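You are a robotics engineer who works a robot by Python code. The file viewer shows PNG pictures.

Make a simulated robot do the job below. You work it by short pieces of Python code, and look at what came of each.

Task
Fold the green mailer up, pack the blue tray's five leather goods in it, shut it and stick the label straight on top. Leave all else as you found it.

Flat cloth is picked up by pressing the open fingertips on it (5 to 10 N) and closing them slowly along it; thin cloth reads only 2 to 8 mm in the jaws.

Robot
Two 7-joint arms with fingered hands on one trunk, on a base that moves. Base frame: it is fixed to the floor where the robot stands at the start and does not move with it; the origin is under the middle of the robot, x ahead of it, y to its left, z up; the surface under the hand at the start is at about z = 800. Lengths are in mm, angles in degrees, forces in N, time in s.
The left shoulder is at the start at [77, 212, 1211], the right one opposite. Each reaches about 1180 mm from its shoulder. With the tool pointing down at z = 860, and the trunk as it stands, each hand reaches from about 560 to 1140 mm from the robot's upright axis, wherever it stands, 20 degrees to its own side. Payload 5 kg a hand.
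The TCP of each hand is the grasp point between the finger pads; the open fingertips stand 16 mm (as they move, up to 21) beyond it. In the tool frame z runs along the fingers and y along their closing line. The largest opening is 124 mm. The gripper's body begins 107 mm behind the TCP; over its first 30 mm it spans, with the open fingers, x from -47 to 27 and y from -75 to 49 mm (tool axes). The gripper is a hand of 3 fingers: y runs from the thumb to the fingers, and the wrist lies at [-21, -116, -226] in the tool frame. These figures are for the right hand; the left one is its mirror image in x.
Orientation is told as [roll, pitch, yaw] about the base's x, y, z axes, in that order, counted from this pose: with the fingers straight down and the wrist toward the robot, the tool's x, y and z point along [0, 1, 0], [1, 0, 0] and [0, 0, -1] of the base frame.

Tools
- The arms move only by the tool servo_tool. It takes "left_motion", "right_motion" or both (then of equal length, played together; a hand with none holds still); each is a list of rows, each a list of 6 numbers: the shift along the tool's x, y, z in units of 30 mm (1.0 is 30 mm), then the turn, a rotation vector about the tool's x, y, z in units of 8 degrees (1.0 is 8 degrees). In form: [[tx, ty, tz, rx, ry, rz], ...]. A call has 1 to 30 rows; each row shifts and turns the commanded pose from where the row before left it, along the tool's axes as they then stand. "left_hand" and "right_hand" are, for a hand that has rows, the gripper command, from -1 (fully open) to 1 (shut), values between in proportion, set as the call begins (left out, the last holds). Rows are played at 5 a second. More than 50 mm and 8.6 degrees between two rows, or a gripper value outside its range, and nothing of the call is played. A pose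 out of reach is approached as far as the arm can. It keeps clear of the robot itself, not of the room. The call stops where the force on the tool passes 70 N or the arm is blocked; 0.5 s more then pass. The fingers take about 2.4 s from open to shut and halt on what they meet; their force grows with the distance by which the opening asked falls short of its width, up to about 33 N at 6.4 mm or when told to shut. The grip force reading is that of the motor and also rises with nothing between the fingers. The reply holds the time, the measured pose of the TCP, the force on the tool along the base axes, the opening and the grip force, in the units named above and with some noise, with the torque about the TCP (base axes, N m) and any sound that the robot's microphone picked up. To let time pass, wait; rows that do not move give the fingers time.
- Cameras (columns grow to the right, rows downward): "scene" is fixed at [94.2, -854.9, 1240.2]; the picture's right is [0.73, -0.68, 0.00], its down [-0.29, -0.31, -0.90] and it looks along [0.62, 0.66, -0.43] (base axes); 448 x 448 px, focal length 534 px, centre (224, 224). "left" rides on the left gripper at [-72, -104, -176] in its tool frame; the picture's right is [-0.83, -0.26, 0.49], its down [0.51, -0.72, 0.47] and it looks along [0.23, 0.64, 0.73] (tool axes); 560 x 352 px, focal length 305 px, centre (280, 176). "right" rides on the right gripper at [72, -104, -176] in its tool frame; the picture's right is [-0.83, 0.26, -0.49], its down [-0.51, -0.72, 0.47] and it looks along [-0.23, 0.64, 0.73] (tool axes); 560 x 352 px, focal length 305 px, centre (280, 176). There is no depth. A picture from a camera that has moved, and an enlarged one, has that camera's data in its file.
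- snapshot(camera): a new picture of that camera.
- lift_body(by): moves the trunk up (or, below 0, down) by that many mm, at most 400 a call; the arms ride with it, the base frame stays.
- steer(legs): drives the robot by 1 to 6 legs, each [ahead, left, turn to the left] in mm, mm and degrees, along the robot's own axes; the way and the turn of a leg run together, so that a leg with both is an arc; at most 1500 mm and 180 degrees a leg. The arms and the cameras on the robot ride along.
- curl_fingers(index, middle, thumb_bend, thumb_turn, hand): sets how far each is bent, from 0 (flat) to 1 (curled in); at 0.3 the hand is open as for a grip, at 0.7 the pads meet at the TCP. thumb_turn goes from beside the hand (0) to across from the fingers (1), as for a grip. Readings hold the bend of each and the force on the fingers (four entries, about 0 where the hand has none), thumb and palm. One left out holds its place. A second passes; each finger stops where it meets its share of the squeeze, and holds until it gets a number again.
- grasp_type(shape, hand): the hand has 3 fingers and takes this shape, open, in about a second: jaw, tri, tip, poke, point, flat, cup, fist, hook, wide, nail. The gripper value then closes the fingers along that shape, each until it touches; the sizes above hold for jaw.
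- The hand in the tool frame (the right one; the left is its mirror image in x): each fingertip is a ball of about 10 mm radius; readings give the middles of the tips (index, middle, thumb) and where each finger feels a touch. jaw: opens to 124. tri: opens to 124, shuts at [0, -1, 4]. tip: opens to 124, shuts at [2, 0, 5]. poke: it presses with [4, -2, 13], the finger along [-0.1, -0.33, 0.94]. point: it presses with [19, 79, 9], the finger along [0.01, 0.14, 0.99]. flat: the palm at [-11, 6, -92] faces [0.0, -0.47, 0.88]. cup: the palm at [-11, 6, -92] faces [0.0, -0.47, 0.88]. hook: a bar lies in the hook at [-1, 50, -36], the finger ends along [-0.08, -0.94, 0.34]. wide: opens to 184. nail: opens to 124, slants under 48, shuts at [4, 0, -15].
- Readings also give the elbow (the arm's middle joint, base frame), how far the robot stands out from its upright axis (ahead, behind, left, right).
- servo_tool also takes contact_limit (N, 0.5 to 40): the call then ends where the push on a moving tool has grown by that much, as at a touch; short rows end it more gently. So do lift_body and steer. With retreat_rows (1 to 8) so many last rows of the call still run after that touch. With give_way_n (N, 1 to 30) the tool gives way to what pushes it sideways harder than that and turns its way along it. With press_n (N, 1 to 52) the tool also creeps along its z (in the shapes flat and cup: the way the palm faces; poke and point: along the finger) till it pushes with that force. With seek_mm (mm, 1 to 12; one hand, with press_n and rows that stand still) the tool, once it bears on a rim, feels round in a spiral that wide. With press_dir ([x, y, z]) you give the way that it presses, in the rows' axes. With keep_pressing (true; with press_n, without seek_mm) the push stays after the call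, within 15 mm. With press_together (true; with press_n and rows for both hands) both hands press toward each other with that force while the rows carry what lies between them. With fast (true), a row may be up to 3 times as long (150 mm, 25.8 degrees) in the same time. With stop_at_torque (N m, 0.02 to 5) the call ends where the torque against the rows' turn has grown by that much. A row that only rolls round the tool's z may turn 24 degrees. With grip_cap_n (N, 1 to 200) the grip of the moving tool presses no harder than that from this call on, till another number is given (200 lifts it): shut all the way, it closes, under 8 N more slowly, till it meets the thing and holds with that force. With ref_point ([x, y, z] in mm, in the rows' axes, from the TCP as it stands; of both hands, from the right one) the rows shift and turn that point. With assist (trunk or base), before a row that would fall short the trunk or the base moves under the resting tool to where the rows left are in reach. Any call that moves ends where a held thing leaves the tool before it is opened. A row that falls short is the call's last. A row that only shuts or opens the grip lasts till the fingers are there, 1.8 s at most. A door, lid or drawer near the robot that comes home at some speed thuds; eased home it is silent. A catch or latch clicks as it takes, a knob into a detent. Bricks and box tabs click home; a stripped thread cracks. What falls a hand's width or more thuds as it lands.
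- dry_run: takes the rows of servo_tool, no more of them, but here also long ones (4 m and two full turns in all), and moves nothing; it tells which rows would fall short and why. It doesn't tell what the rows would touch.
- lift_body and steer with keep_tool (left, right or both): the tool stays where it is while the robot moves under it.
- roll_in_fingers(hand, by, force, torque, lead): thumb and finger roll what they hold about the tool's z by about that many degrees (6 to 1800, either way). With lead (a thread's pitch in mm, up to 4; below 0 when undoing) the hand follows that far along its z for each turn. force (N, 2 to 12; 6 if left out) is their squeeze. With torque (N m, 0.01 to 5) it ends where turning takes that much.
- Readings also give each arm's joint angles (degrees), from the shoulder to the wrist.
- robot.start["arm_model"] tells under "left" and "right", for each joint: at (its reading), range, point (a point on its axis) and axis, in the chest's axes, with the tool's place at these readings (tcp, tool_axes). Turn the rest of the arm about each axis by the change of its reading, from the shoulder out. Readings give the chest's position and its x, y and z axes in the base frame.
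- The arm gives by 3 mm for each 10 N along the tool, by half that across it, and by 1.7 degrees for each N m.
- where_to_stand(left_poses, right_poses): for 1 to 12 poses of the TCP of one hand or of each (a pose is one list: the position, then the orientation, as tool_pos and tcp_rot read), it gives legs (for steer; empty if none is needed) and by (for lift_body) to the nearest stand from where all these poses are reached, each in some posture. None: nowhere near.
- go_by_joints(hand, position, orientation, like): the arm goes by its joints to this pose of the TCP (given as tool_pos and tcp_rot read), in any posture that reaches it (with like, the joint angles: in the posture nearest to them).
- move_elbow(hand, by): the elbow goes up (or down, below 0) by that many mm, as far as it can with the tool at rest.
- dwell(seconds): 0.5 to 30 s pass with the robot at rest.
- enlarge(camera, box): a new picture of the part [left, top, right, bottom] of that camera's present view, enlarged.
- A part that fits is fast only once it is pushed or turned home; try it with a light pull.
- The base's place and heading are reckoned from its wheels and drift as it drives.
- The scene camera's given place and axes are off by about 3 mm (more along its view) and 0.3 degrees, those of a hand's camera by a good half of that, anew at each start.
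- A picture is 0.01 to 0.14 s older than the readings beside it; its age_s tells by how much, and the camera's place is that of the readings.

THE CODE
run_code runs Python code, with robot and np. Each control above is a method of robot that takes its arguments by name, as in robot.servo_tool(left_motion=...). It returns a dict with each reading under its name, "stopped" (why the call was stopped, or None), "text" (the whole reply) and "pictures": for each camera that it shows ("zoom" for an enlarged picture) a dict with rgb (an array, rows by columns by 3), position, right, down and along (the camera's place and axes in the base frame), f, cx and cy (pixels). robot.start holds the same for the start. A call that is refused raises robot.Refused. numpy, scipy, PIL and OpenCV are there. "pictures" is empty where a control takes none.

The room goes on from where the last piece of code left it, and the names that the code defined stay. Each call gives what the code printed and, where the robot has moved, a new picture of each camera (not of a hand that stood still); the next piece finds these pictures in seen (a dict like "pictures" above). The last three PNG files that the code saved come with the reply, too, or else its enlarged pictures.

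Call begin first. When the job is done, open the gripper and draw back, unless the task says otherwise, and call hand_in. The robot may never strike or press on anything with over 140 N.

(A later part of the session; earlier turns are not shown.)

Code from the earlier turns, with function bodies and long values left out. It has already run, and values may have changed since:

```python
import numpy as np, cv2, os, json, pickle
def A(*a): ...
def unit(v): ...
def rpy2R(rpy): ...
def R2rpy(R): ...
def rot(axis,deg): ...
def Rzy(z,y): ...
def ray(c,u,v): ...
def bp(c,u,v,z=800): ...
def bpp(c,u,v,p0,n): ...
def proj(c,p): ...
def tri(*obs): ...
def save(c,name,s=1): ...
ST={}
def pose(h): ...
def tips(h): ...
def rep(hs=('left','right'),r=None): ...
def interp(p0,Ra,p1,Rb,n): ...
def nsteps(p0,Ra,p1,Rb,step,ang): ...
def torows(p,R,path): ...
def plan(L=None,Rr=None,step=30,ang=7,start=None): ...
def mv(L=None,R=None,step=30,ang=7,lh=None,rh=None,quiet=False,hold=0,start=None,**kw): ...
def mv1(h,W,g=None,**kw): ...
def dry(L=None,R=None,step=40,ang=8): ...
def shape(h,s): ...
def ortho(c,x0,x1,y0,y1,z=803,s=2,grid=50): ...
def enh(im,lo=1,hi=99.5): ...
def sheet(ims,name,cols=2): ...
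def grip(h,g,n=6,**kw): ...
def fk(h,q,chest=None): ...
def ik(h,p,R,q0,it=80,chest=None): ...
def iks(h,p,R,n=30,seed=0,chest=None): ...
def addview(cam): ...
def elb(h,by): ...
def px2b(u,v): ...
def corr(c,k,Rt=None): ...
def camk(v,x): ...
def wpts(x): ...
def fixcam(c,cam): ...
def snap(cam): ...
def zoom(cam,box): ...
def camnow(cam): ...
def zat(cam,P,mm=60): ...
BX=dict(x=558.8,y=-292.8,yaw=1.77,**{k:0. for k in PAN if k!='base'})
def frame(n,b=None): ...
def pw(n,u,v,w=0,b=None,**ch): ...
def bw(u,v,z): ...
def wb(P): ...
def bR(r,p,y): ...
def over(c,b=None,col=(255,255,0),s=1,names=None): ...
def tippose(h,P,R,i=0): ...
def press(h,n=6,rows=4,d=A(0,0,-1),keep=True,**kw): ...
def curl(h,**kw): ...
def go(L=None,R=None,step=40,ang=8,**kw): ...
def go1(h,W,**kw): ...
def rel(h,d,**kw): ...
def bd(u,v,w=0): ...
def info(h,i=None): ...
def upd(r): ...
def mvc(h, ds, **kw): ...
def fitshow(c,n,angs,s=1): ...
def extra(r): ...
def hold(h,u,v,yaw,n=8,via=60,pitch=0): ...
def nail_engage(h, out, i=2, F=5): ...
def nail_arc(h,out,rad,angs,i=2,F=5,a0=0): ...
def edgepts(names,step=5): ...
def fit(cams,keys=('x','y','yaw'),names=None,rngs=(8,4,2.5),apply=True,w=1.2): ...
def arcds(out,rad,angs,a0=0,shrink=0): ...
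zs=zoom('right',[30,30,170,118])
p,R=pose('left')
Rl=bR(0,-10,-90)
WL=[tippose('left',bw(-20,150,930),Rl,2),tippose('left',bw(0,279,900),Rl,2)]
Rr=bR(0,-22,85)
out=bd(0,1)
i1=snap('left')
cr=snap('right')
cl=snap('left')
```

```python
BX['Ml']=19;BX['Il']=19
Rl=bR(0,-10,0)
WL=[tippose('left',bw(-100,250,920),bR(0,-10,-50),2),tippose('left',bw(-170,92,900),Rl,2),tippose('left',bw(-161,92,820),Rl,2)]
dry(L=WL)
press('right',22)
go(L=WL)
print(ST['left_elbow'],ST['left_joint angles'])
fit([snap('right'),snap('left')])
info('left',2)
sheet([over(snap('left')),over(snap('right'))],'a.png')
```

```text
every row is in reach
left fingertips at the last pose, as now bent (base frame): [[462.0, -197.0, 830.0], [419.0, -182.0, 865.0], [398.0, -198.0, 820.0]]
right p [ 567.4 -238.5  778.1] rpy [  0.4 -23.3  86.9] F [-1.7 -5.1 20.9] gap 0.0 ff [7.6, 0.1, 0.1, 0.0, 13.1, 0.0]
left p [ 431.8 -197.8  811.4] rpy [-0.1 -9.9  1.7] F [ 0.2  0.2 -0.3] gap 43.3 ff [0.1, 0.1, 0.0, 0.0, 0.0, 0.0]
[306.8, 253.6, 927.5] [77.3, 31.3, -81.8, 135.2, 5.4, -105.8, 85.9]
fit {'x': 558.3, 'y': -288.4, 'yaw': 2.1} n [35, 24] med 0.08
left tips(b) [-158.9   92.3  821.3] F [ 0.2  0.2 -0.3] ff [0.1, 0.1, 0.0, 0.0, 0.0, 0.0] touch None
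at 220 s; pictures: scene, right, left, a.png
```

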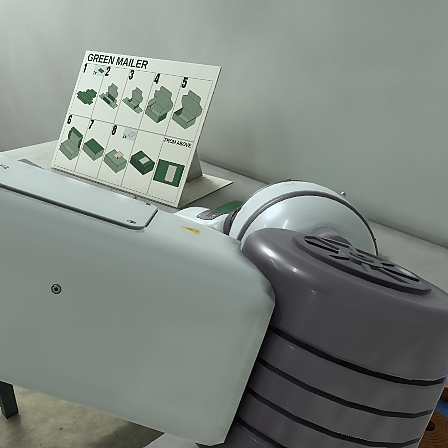

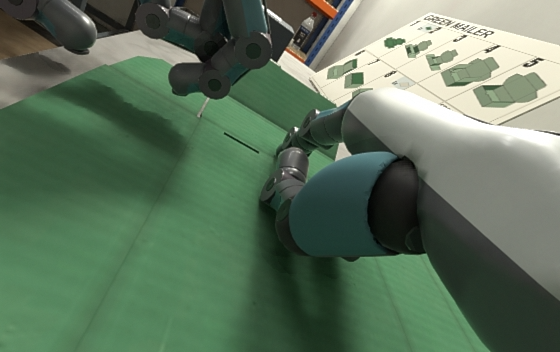

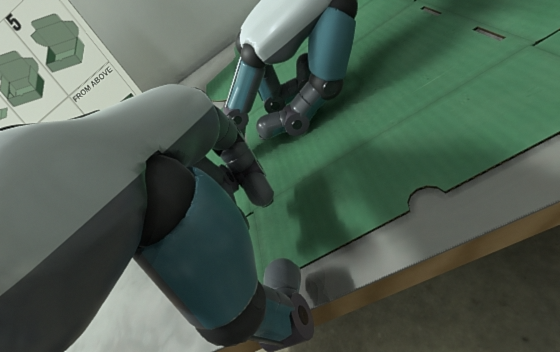

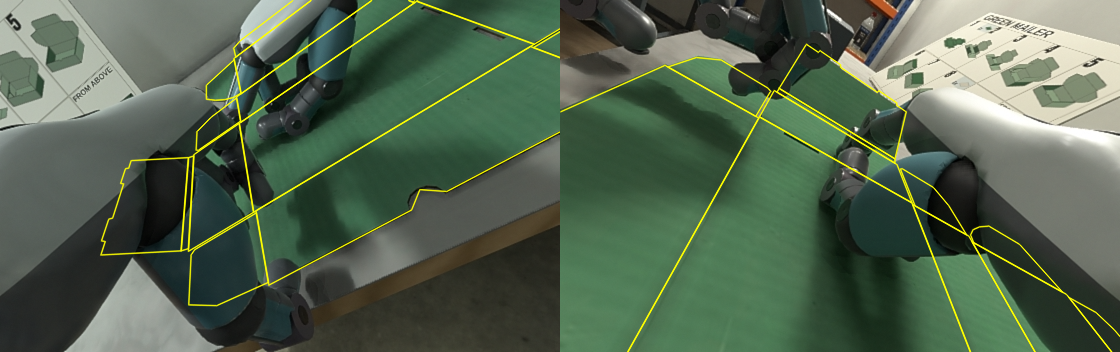

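```python
out=bd(-1,0)
nail_engage('left',out,F=11)
mvc('left',arcds(out,70,[6,14,22,30,38,46,52],shrink=2)); info('left',2)
i1=snap('left'); i2=snap('right')
mvc('left',[bd(-2,0,3)]*2+[bd(-8,0,4)]*4); info('left',2)
BX['F']=25
cr=snap('right'); cl=snap('left')
fit([cr,cl],keys=('x','y','yaw','F'),rngs=(14,8,4,3))
sheet([i1,i2,over(cl),over(cr)],'a.png')
```

```text
>> stopped in row 7 (left hand): touch
left tips(b) [-158.9   94.6  809.9] F [-0.7 -0.4  0.6] ff [0.0, 0.0, 0.1, 0.0, 0.7, 0.1] touch [None, None, [-2.2, -34.9, -6.5]]
left tips(b) [-154.7   93.8  811.4] F [-12.3   1.    1.1] ff [0.0, 0.0, 0.1, 0.1, 12.1, 0.0] touch [None, None, [2.0, -26.4, -4.4]]
left tips(b) [-123.3   92.5  862.9] F [-0.6  0.1  0.5] ff [0.1, 0.1, 0.0, 0.0, 0.1, 0.0] touch None
left tips(b) [-157.6   91.   883.5] F [-0.4  0.2  0.1] ff [0.0, 0.0, 0.1, 0.0, 0.0, 0.0] touch None
fit {'x': 559.4, 'y': -286.1, 'yaw': 1.3, 'F': 0.4} n [50, 52] med 0.23
at 231 s; pictures: scene, left, a.png
```

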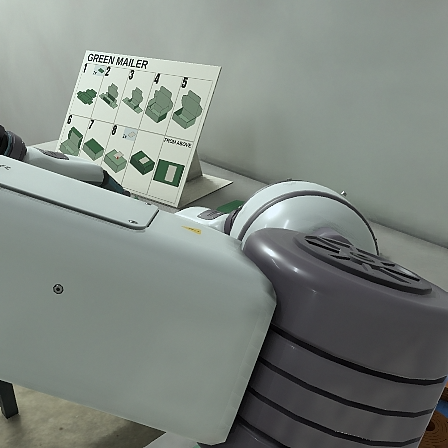

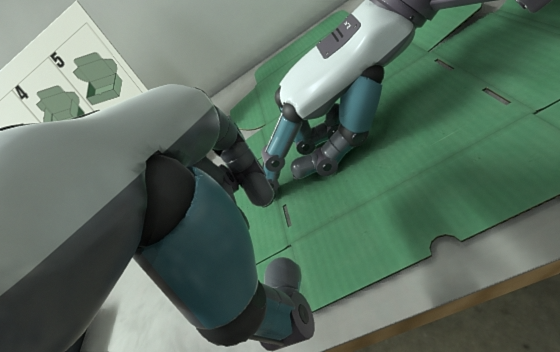

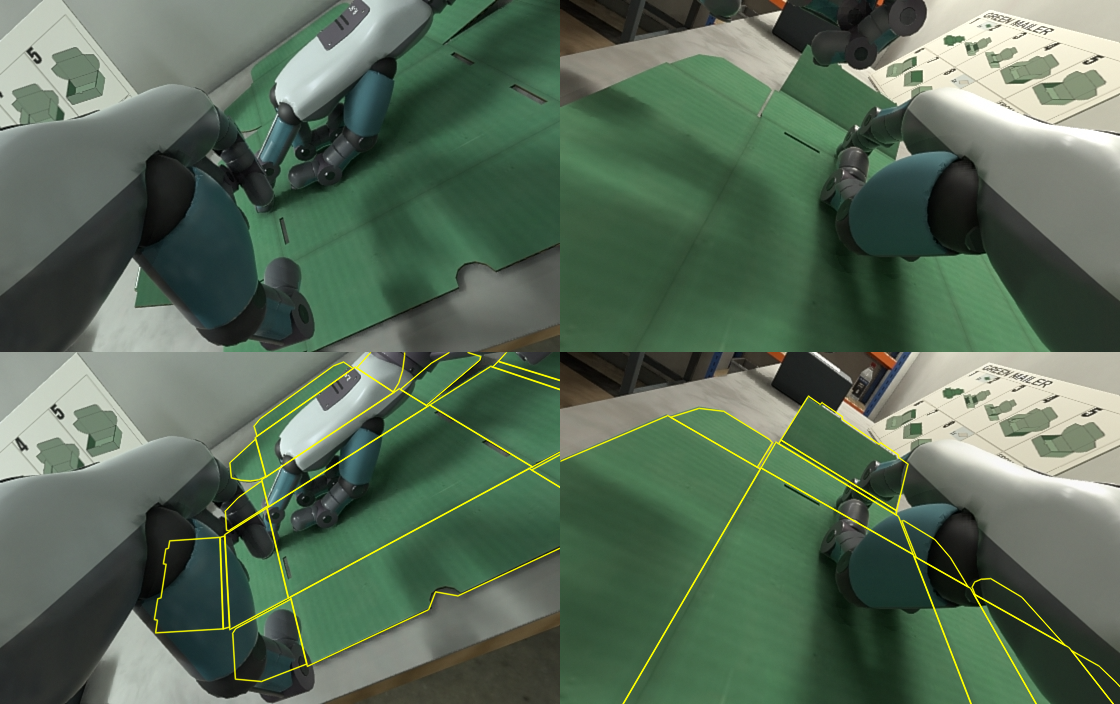

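```python
mv(L=[tippose('left',bw(-190,200,930),bR(0,-5,-25),2)])
p,R=pose('right')
press('right',8,keep=False)
mvc('right',[A(-5,0,0)]*10,press_n=8,press_dir=list(R.T@A(0,0,-1)),keep_pressing=True); info('right',0)
BX['x']-=48
cr=snap('right'); cl=snap('left')
fit([cr,cl],keys=('x','y','yaw'),rngs=(14,8,4,3))
sheet([over(cl,s=1.5),over(cr,s=1.5)],'a.png',cols=1)
```

```text
>> left hand out of reach, approached as far as the arm can: row 2 (row 2: joint 4 at its end (1 is at the shoulder); short by 16.0 mm and 4.0 degrees)
left p [ 420.7 -163.2  892.4] rpy [ 0.2 -8.2 -7.5] F [ 0.3  0.7 -0.2] gap 43.2 ff [0.0, 0.1, 0.0, 0.1, 0.1, 0.1]
right p [ 569.3 -235.6  781.5] rpy [  0.2 -22.6  86.6] F [ 3.1  1.3 10.5] gap 119.0 ff [4.7, 0.0, 0.0, 0.1, 5.1, 0.0]
right tips(b) [-52.5 124.2 807.4] F [2.6 0.  8.6] ff [5.3, 0.0, 0.0, 0.0, 2.6, 0.0] touch [[18.8, 74.7, 6.4], None, [21.3, 5.9, -22.7]]
fit {'x': 512.0, 'y': -295.0, 'yaw': 2.3} n [26, 7] med 0.32
at 235 s; pictures: scene, right, left, a.png
```

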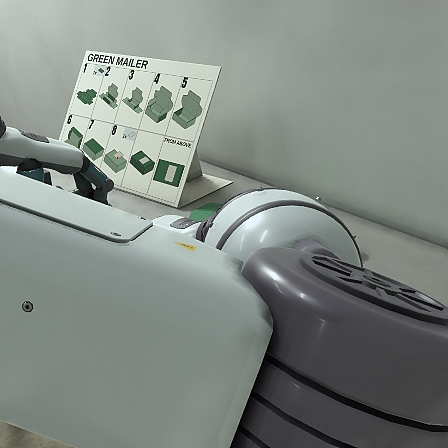

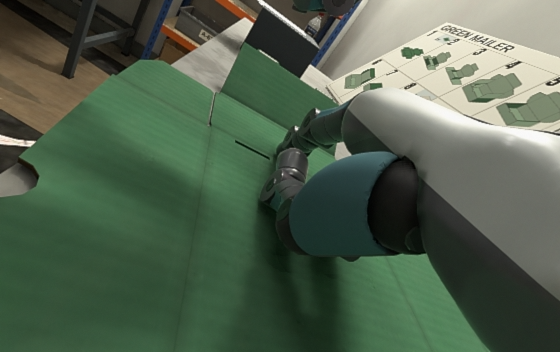

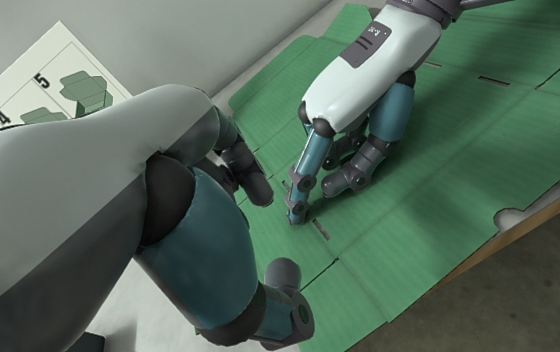

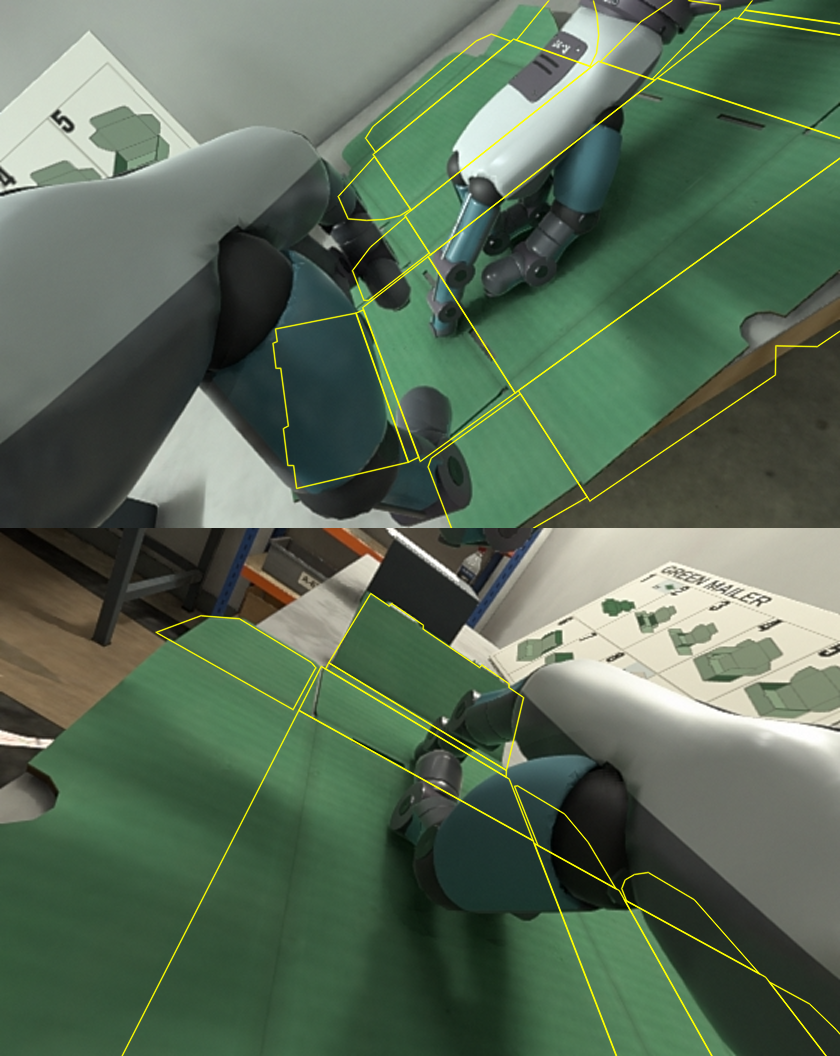

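```python
t=tips('right')[0]
BX['yaw']=10; BX['x'],BX['y']=(t-rot([0,0,1],10)@A(0,124,0))[:2]
p,R=pose('left'); mv(L=(p+A(60,150,90),rpy2R([0,0,-50])))
p,R=pose('right'); mv(R=[(p+A(0,0,60),R),(A(560,-400,960),rpy2R([0,5,80]))])
shape('right','jaw'); shape('left','point')
cr=snap('right'); cl=snap('left')
fit([cr,cl],keys=('x','y','yaw'),rngs=(14,8,4,3))
sheet([over(cl,s=1.5),over(cr,s=1.5)],'a.png',cols=1)
```

```text
left p [481.7 -10.1 980.3] rpy [ -0.3  -0.2 -50.1] F [-0.3  1.1  0. ] gap 43.2 ff [0.0, 0.0, 0.0, 0.0, 0.0, 0.0]
right p [ 557.7 -399.5  960.1] rpy [-0.5  5.6 80. ] F [-0.2  0.1  1.1] gap 118.9 ff [0.0, 0.1, 0.0, 0.1, 0.0, 0.0]
fit {'x': 528.2, 'y': -283.8, 'yaw': 7.3} n [143, 79] med 0.3
at 242 s; pictures: scene, right, left, a.png
```

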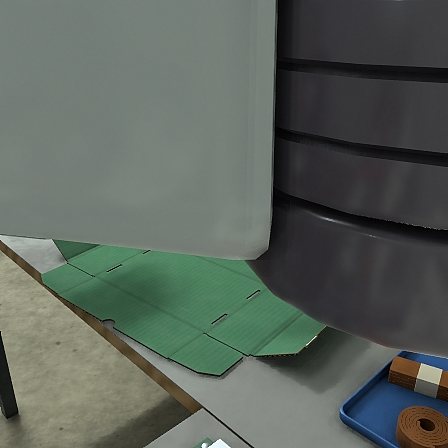

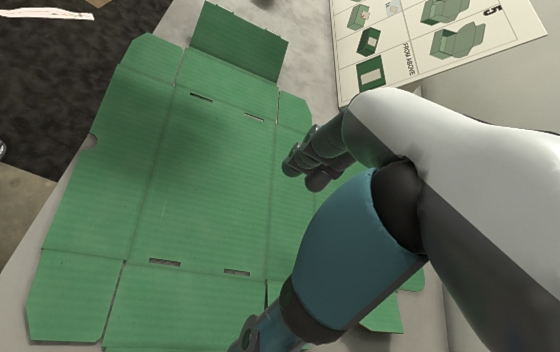

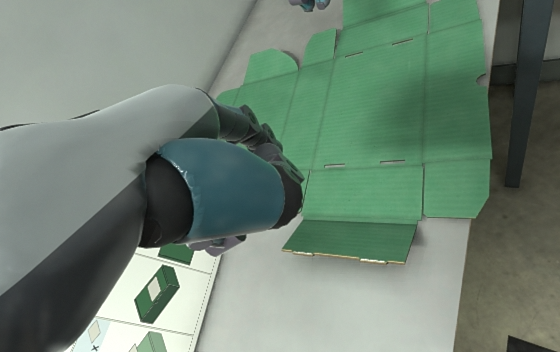

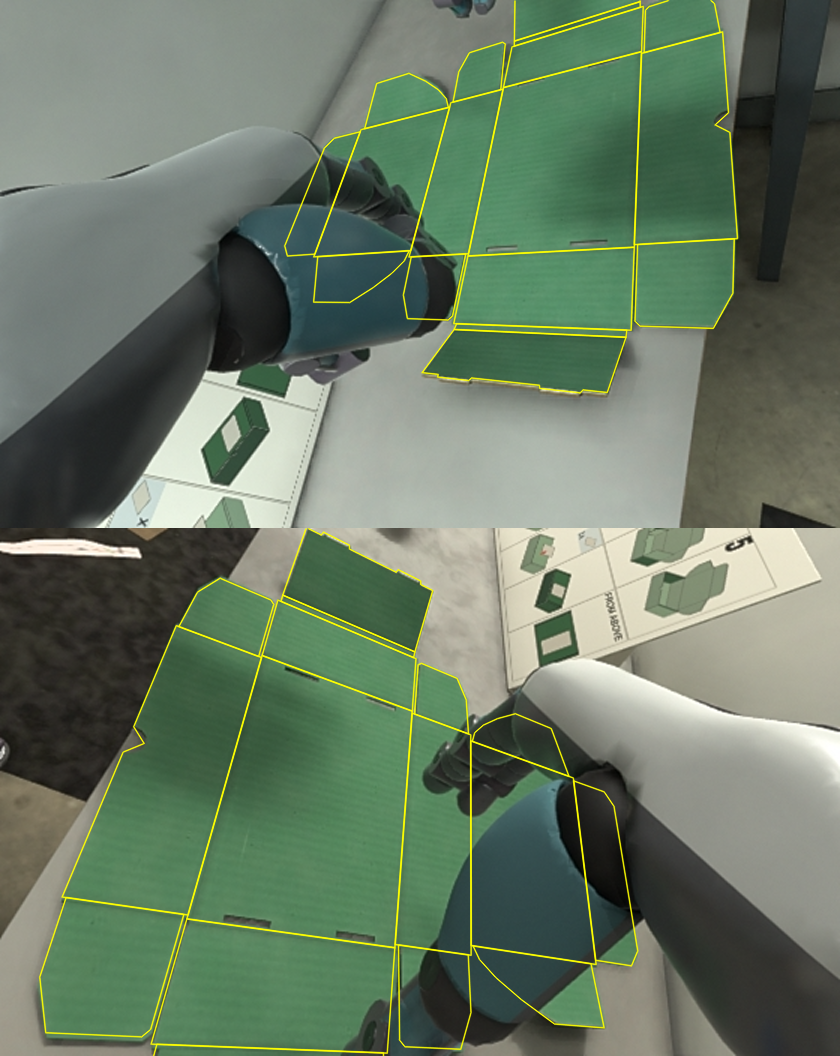

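```python
def hold3(h,u,v,yaw,n=8,via=100):
    R=bR(0,0,yaw)
    # level the three tips
    T=np.array(ST[h+'_fingertips']); tilt=np.degrees(np.arctan2((T[:2,2].mean()-T[2,2]),(T[:2,1].mean()-T[2,1])))
    R=bR(0,-tilt,yaw); zt=(T@R.T)[:,2].min()
    go1(h,[(bw(u,v,811.5-zt+via),R),(bw(u,v,817-zt),R)])
    rel(h,[0,0,-10],step=2,contact_limit=2,quiet=True); press(h,n); info(h)
def slide(h,x,y,yaw,n=8,step=5):
    p,R=pose(h); Q=rot([0,0,1],yaw-BX['yaw']); c0=A(BX['x'],BX['y'],0)
    p1=A(x,y,0)+Q@(p-c0)
    r=mv1(h,(p1,Q@R),step=step,ang=1.5,press_n=n,press_dir=list(R.T@A(0,0,-1)),keep_pressing=True)
    BX.update(x=x,y=y,yaw=yaw)
hold3('right',30,0,83)
slide('right',505,-305,0)
shape('left','flat'); print(ST['left_fingertips'],ST['left_bend'])
cr=snap('right'); cl=snap('left')
fit([cr,cl],keys=('x','y','yaw'),rngs=(14,8,4,3))
sheet([over(cl,s=1.5),over(cr,s=1.5)],'a.png',cols=1)
Rl=bR(0,-8,-50)
dry(L=[tippose('left',bw(-180,90,900),Rl),tippose('left',bw(-175,60,785),Rl),tippose('left',bw(-135,60,785),Rl),tippose('left',bw(-60,60,855),Rl)])
```

```text
right p [ 557.6 -280.8  823.1] rpy [-0.4 -1.  90.4] F [0.4 0.2 0.5] gap 114.8 ff [0.1, 0.0, 0.0, 0.0, 0.0, 0.1]
  >> stopped in row 5 (right hand): touch
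right p [ 556.7 -281.4  817.2] rpy [-0.6 -1.5 90.5] F [-1.3 -1.6  7.9] gap 115.4 ff [0.1, 6.9, 0.1, 0.0, 1.4, 0.0]
right tips(b) [[ 28.1  70.  815.1]
 [ 51.9  67.4 814.3]
 [ 19.8 -73.6 813.7]] F [-1.3 -1.6  7.9] ff [0.1, 6.9, 0.1, 0.0, 1.4, 0.0] touch [None, [-10.0, 74.6, 15.7], [-0.2, -72.8, 10.3]]
right p [ 535.8 -304.6  816.6] rpy [-0.6 -1.1 83.2] F [1.  3.  8.4] gap 111.1 ff [0.0, 4.1, 0.1, 0.0, 4.2, 0.2]
[[-15.9, 115.4, -25.4], [14.6, 120.7, -14.5], [-53.7, 69.0, -58.0]] [0.03, 0.06, 0.33, 0.16]
fit {'x': 527.0, 'y': -285.4, 'yaw': 7.1} n [43, 84] med 0.48
left hand would fall short: row 3, 4, 5, 6, 7 (row 3: joint 4 at its end (1 is at the shoulder); short by 14.0 mm and 1.0 degrees; another posture of the arm reaches the last pose; with assist the robot looks for a place from which the rows are in reach)
left fingertips at the last pose, as now bent (base frame): [[461.0, -235.0, 860.0], [492.0, -222.0, 856.0], [396.0, -227.0, 881.0]]
at 254 s; pictures: scene, right, left, a.png
```

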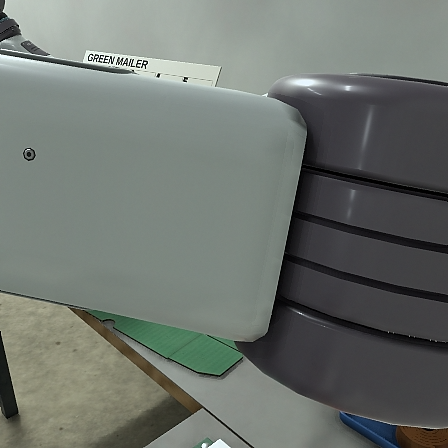

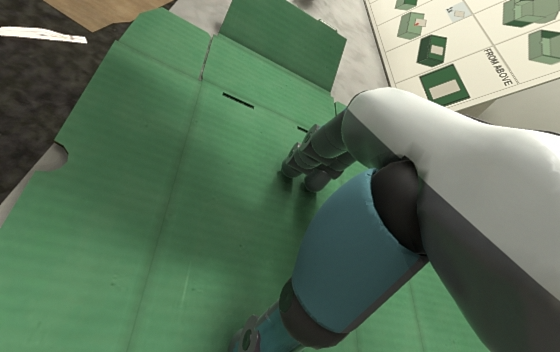

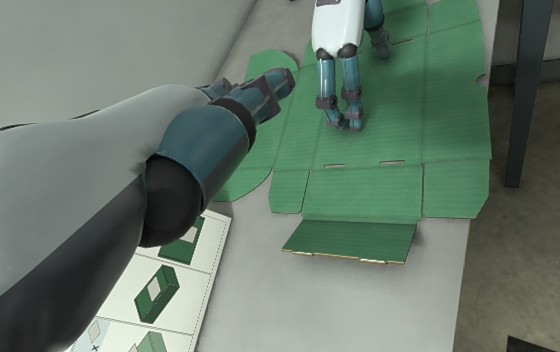

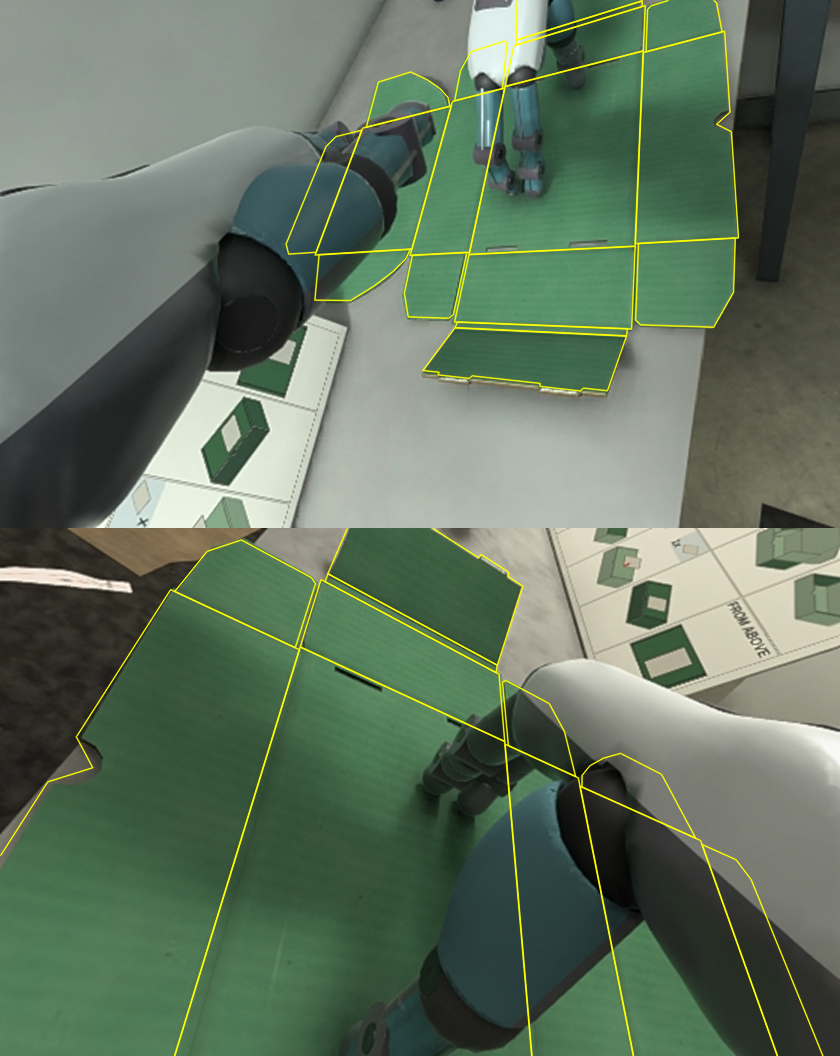

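```python
rel('right',[0,0,40],quiet=True)
shape('right','wide'); print(ST['right_fingertips'],ST['right_bend'],ST['right_finger_gap'])
grip('right',-0.75); print(ST['right_fingertips'],ST['right_bend'],ST['right_finger_gap'])
hold3('right',30,0,83,via=25)
print([None if t is None else np.round(np.array(t)-np.array(c),1) for t,c in zip(ST['right_touch'],ST['right_fingertips'])])
save(zat('left',tips('right')[0],50),'a.png')
```

```text
[[9.1, 100.0, -18.5], [-15.4, 97.3, -15.9], [1.6, -102.3, -18.0]] [0.16, 0.18, 0.0, 1.0] 181.3
  >> left_mean force: [0.01, -0.04, -0.01] | right_mean force: [0.04, -0.09, -0.11]
[[8.1, 90.3, -9.1], [-15.7, 89.8, -6.5], [0.2, -90.8, -9.0]] [0.22, 0.22, 0.0, 1.0] 161.1
right p [ 556.9 -280.5  809.6] rpy [ 0.  0. 90.] F [-0.2 -0.3 -0.7] gap 161.1 ff [0.1, 0.0, 0.0, 0.0, 0.0, 0.1]
  >> stopped in row 5 (right hand): touch
right p [ 555.6 -279.3  803.6] rpy [-0.3 -0.7 89.8] F [ 1.2 -1.5  7.8] gap 161.7 ff [0.0, 5.7, 0.0, 0.1, 2.4, 0.0]
right tips(b) [[ 32.5  93.  813.8]
 [ 55.1  90.2 812.6]
 [ 18.2 -89.2 811.8]] F [ 1.2 -1.5  7.8] ff [0.0, 5.7, 0.0, 0.1, 2.4, 0.0] touch [None, [-10.7, 95.2, 1.7], [-0.3, -91.8, -0.4]]
[None, array([4. , 4.9, 9.5]), array([0.5, 0.5, 8.9])]
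at 265 s; pictures: scene, right, a.png
```

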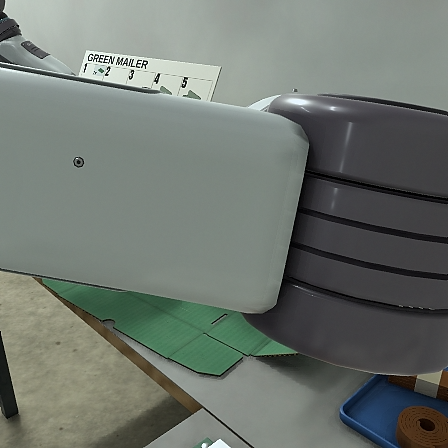

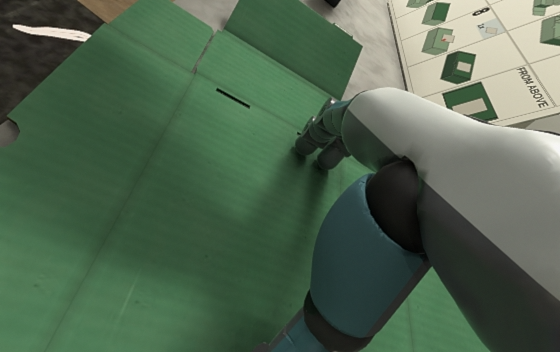

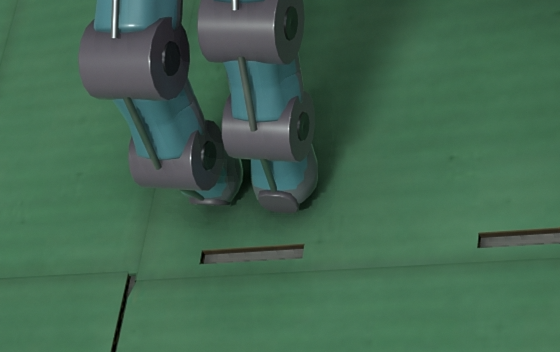

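```python
rel('right',[0,0,12],quiet=True)
curl('right',middle=0.08)
rel('right',[0,0,-18],step=2,contact_limit=2,quiet=True); press('right',8); info('right')
print([None if t is None else np.round(np.array(t)-np.array(c),1) for t,c in zip(ST['right_touch'],ST['right_fingertips'])])
slide('right',505,-305,0)
cr=snap('right'); cl=snap('left')
fit([cr,cl],keys=('x','y','yaw'),rngs=(14,8,4,3))
sheet([over(cl,s=1.5),over(cr,s=1.5)],'a.png',cols=1)
```

```text
right bend [0.22, 0.14, 0.0, 1.0] tips [[8.1, 90.3, -9.1], [-16.3, 106.8, -6.9], [-0.8, -92.3, -9.3]]
  >> stopped in row 7 (right hand): touch
right p [ 555.2 -279.5  801.8] rpy [-0.1 -0.3 89.7] F [-0.1 -0.2  8.5] gap 168.1 ff [3.8, 0.1, 0.1, 0.0, 4.4, 0.0]
right tips(b) [[ 32.3  92.9 811.4]
 [ 59.3 116.4 814.5]
 [ 16.3 -89.3 811. ]] F [-0.1 -0.2  8.5] ff [3.8, 0.1, 0.1, 0.0, 4.4, 0.0] touch [[9.7, 92.9, -1.1], None, [-0.1, -93.0, -1.0]]
[array([1.6, 2.6, 8. ]), None, array([-0.6, -0.5,  8.7])]
right p [ 534.1 -301.7  800.8] rpy [-0.4  0.2 83.1] F [1.9 1.1 8. ] gap 169.7 ff [2.8, 0.1, 0.0, 0.0, 5.3, 0.0]
fit {'x': 516.3, 'y': -294.7, 'yaw': 4.4} n [26, 38] med 0.33
at 272 s; pictures: scene, right, a.png
```

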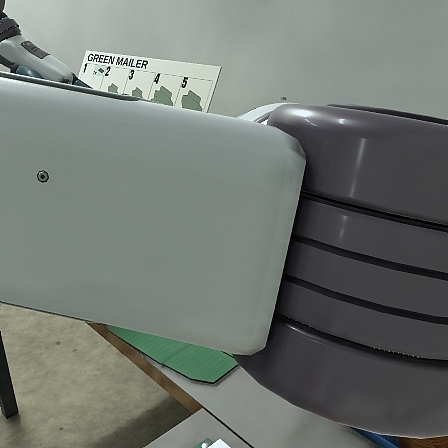

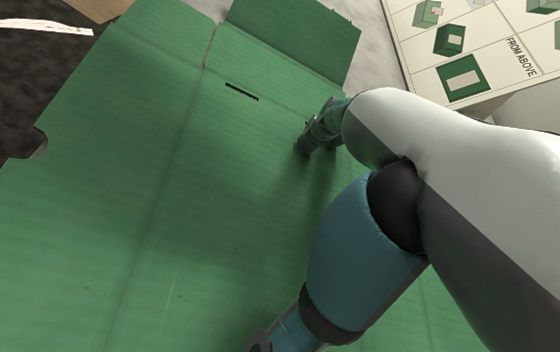

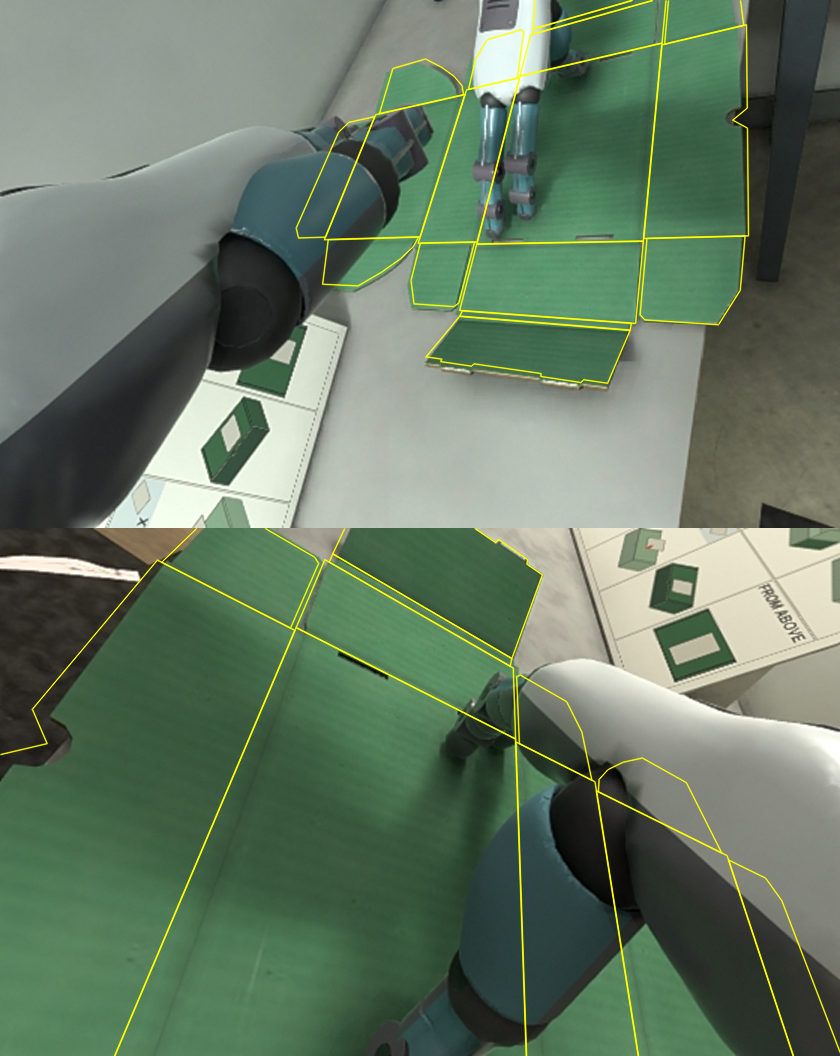

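```python
BX.update(x=521,y=-291,yaw=5)
cs=snap('scene')
fit([cr,cl,cs],keys=('x','y','yaw'),rngs=(8,5,4,3))
sheet([over(cl),over(cr),over(cs)],'a.png')
curl('left',middle=0.5)
for yaw,pit in[(-60,-5),(-70,-5),(-60,5)]:
    Rl=bR(0,pit,yaw)
    dry(L=[tippose('left',bw(-175,110,900),Rl),tippose('left',bw(-168,90,787),Rl),tippose('left',bw(-140,90,787),Rl),tippose('left',bw(-120,90,850),Rl),tippose('left',bw(-60,90,855),Rl)])
```

```text
fit {'x': 520.7, 'y': -290.9, 'yaw': 5.4} n [30, 91, 34] med 0.54
left bend [0.0, 0.31, 0.74, 0.06] tips [[-16.5, 117.2, -29.9], [15.6, 67.9, 11.4], [-51.1, 69.0, -57.7]]
left hand would fall short: row 4, 5, 6, 7 (row 4: joint 4 at its end (1 is at the shoulder); short by 26.0 mm and 1.0 degrees; another posture of the arm reaches the last pose; with assist the robot looks for a place from which the rows are in reach)
left fingertips at the last pose, as now bent (base frame): [[453.0, -208.0, 855.0], [452.0, -152.0, 810.0], [395.0, -187.0, 879.0]]
left hand would fall short: row 4, 5, 6 (row 4: joint 4 at its end (1 is at the shoulder); short by 11.0 mm and 1.0 degrees; another posture of the arm reaches the last pose; with assist the robot looks for a place from which the rows are in reach)
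left fingertips at the last pose, as now bent (base frame): [[453.0, -209.0, 855.0], [462.0, -153.0, 810.0], [399.0, -178.0, 879.0]]
left hand would fall short: row 4, 5, 6 (row 4: joint 4 at its end (1 is at the shoulder); short by 40.0 mm and 1.0 degrees; another posture of the arm reaches the last pose; with assist the robot looks for a place from which the rows are in reach)
left fingertips at the last pose, as now bent (base frame): [[453.0, -209.0, 855.0], [448.0, -147.0, 818.0], [397.0, -191.0, 887.0]]
at 273 s; pictures: scene, left, a.png
```

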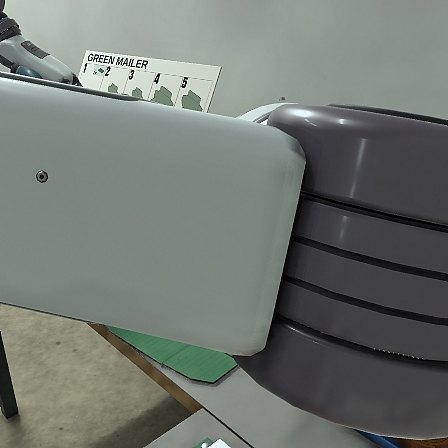

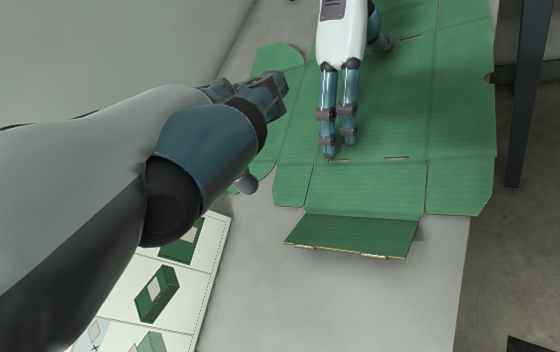

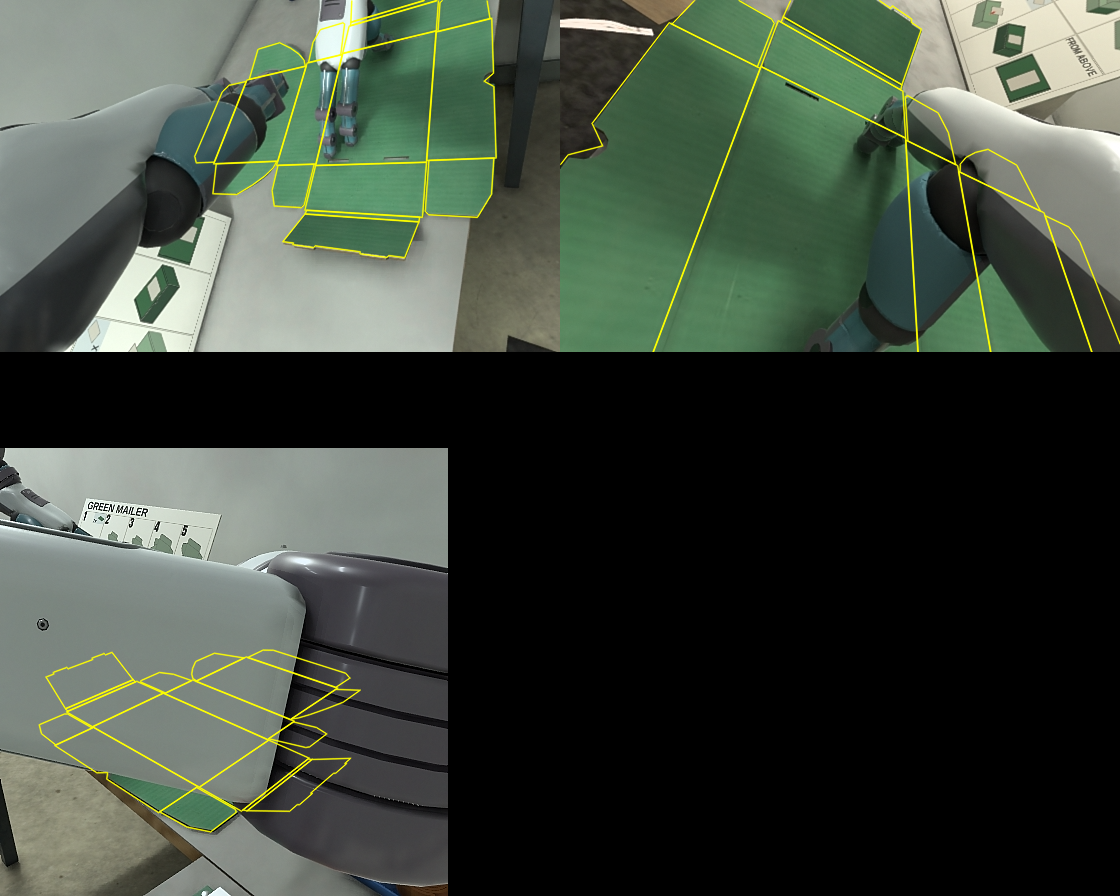

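```python
p,R=pose('right'); mv(R=(p+A(60,-60,130),R))
p,R=pose('left'); mv(L=(p+A(50,0,0),R))
shape('left','flat')
r=upd(robot.steer(legs=[[-70,0,0]])); extra(r); rep(); print(ST['robot x, y, heading'])
cr=snap('right'); cl=snap('left')
fit([cr,cl],keys=('x','y','yaw'),rngs=(8,5,4,3))
sheet([over(cl),over(cr)],'a.png')
print(ST['left_fingertips'])
Rl=bR(0,-5,-58)
dry(L=[tippose('left',bw(-175,110,900),Rl,1),tippose('left',bw(-168,90,787),Rl,1),tippose('left',bw(-140,90,787),Rl,1),tippose('left',bw(-120,90,850),Rl,1),tippose('left',bw(-60,90,855),Rl,1)])
print(bw(-146,90,800),bw(-140,90,787))
```

```text
>> stopped in row 3 (right hand): the held thing left the tool; the commanded pose is now the measured one
right p [ 544.6 -313.1  819.7] rpy [ 0.   0.  83.2] F [ 0.3 -0.6  0.1] gap 165.8 ff [0.0, 0.0, 0.0, 0.0, 0.0, 0.0]
STOPPED: stopped in row 3 (right hand): the held thing left the tool; the commanded pose is now the measured one
left p [531.5 -12.6 980.5] rpy [ -0.3   0.  -49.9] F [0.  0.1 0.8] gap 51.4 ff [0.0, 0.1, 0.0, 0.0, 0.0, 0.0]
left p [468.1 -12.3 978.8] rpy [ -0.3   0.1 -49.9] F [0.1 0.1 0.3] gap 119.0 ff [0.1, 0.1, 0.0, 0.0, 0.0, 0.0]
right p [ 479.1 -311.2  818.6] rpy [ 0.1  0.  83.3] F [ 0.   0.4 -0.7] gap 165.8 ff [0.1, 0.1, 0.1, 0.1, 0.1, 0.1]
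[-160.3, -171.8, -0.5]
fit {'x': 522.8, 'y': -291.0, 'yaw': 5.5} n [51, 94] med 0.5
[[-16.5, 117.2, -29.9], [14.8, 131.3, -24.1], [-50.6, 69.0, -57.8]]
left hand would fall short: row 5, 6, 7 (row 5: joint 4 at its end (1 is at the shoulder); short by 21.0 mm and 0.0 degrees; another posture of the arm reaches the last pose; with assist the robot looks for a place from which the rows are in reach)
left fingertips at the last pose, as now bent (base frame): [[419.0, -216.0, 862.0], [452.0, -207.0, 857.0], [360.0, -196.0, 885.0]]
[ 368.8 -215.4  800. ] [ 374.8 -214.8  787. ]
at 277 s; pictures: scene, right, left, a.png
```

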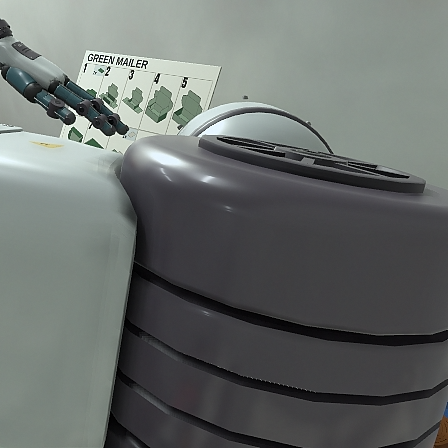

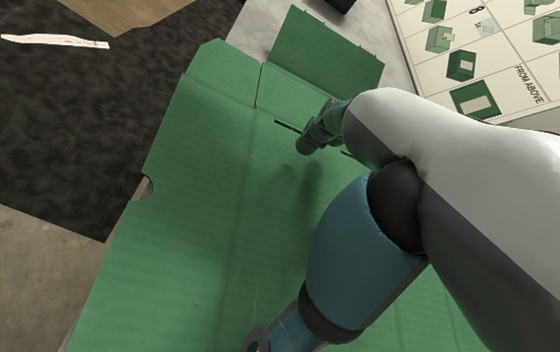

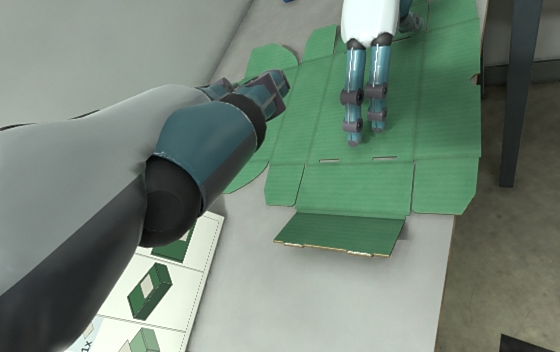

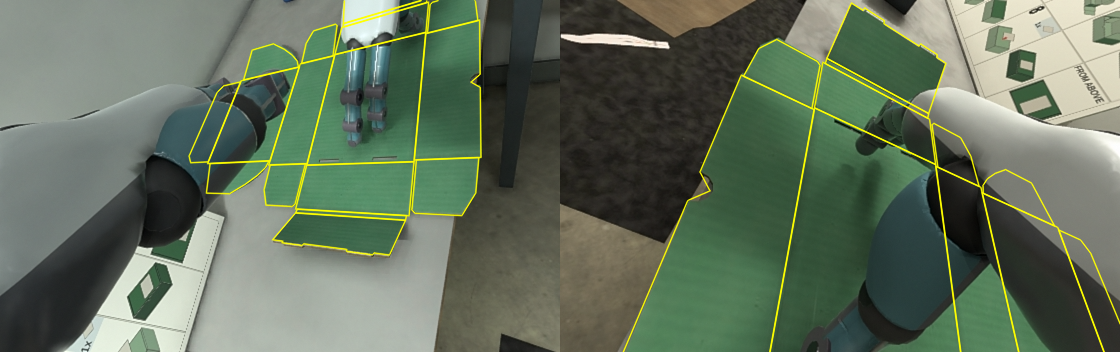

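```python
_mv=mv
def mv(L=None,R=None,**kw):
    r=_mv(L=L,R=R,**kw)
    if r['stopped'] and 'contact_limit' not in kw: raise RuntimeError(r['stopped'])
    if 'out of reach' in r['text']: raise RuntimeError('out of reach')
    return r
rel('right',[30,0,50],quiet=True)
shape('right','point')
hold('right',15,40,85,n=10,via=30)
Rl=bR(0,-5,-74)
WL=[tippose('left',bw(-175,110,900),Rl,1),tippose('left',bw(-168,75,786),Rl,1),tippose('left',bw(-143,75,786),Rl,1),tippose('left',bw(-120,75,850),Rl,1),tippose('left',bw(-60,75,855),Rl,1)]
dry(L=WL)
print(bw(-146,75,800),bw(-143,75,787))
```

```text
right p [ 552.  -326.5  817.5] rpy [-0.3  0.3 90.5] F [-0.3  0.3 -0.4] gap 119.1 ff [0.0, 0.0, 0.1, 0.0, 0.0, 0.0]
  >> stopped in row 5 (right hand): touch
right p [ 556.1 -327.2  807.9] rpy [-0.1 -0.8 90.4] F [-0.4 -1.8  8. ] gap 0.0 ff [7.2, 0.0, 0.1, 0.0, 0.0, 0.0]
every row is in reach
left fingertips at the last pose, as now bent (base frame): [[422.0, -221.0, 860.0], [456.0, -222.0, 855.0], [371.0, -186.0, 883.0]]
[ 370.3 -230.3  800. ] [ 373.3 -230.   787. ]
at 284 s; pictures: scene, right
```

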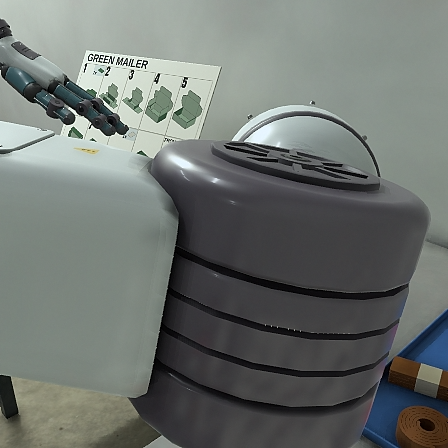

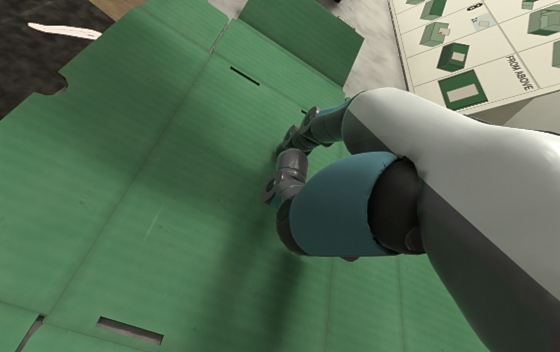

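```python
go(L=[tippose('left',bw(-175,130,920),Rl,1),tippose('left',bw(-172,75,830),Rl,1)])
go(L=[tippose('left',bw(-172,75,784),Rl,1)],step=15)
mv(L=[tippose('left',bw(-144,75,784),Rl,1)],step=4,contact_limit=3); info('left')
print(tips('left'))
sheet([over(snap('left')),over(snap('right')),zat('left',tips('left')[1],40)],'a.png')
```

```text
left p [ 284.4 -119.4  792. ] rpy [ -0.1  -5.5 -68.6] F [-0.9  1.1  0.2] gap 119.0 ff [0.1, 0.0, 0.0, 0.0, 0.0, 0.0]
left p [ 283.9 -118.4  748.8] rpy [ -0.2  -5.1 -68.6] F [-0.2  0.3  0.2] gap 119.0 ff [0.1, 0.0, 0.0, 0.0, 0.1, 0.0]
  >> stopped in row 7 (left hand): touch
left p [ 305.8 -116.5  747.5] rpy [  0.1  -5.1 -68.9] F [-2.4 -0.5 -0.3] gap 119.0 ff [0.0, 1.8, 0.0, 0.1, 0.0, 0.0]
STOPPED: stopped in row 7 (left hand): the force on the tool changed by as much as was asked; the commanded pose now lies on the row's line, as far along as the tool got
left tips(b) [[-184.5   80.1  787.7]
 [-150.5   74.5  783.2]
 [-231.   119.6  811.1]] F [-2.4 -0.5 -0.3] ff [0.0, 1.8, 0.0, 0.1, 0.0, 0.0] touch [None, [24.2, 116.2, -45.0], None]
[[ 331.4 -228.9  787.7]
 [ 365.9 -231.2  783.2]
 [ 281.4 -194.1  811.1]]
at 291 s; pictures: scene, left, a.png
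```

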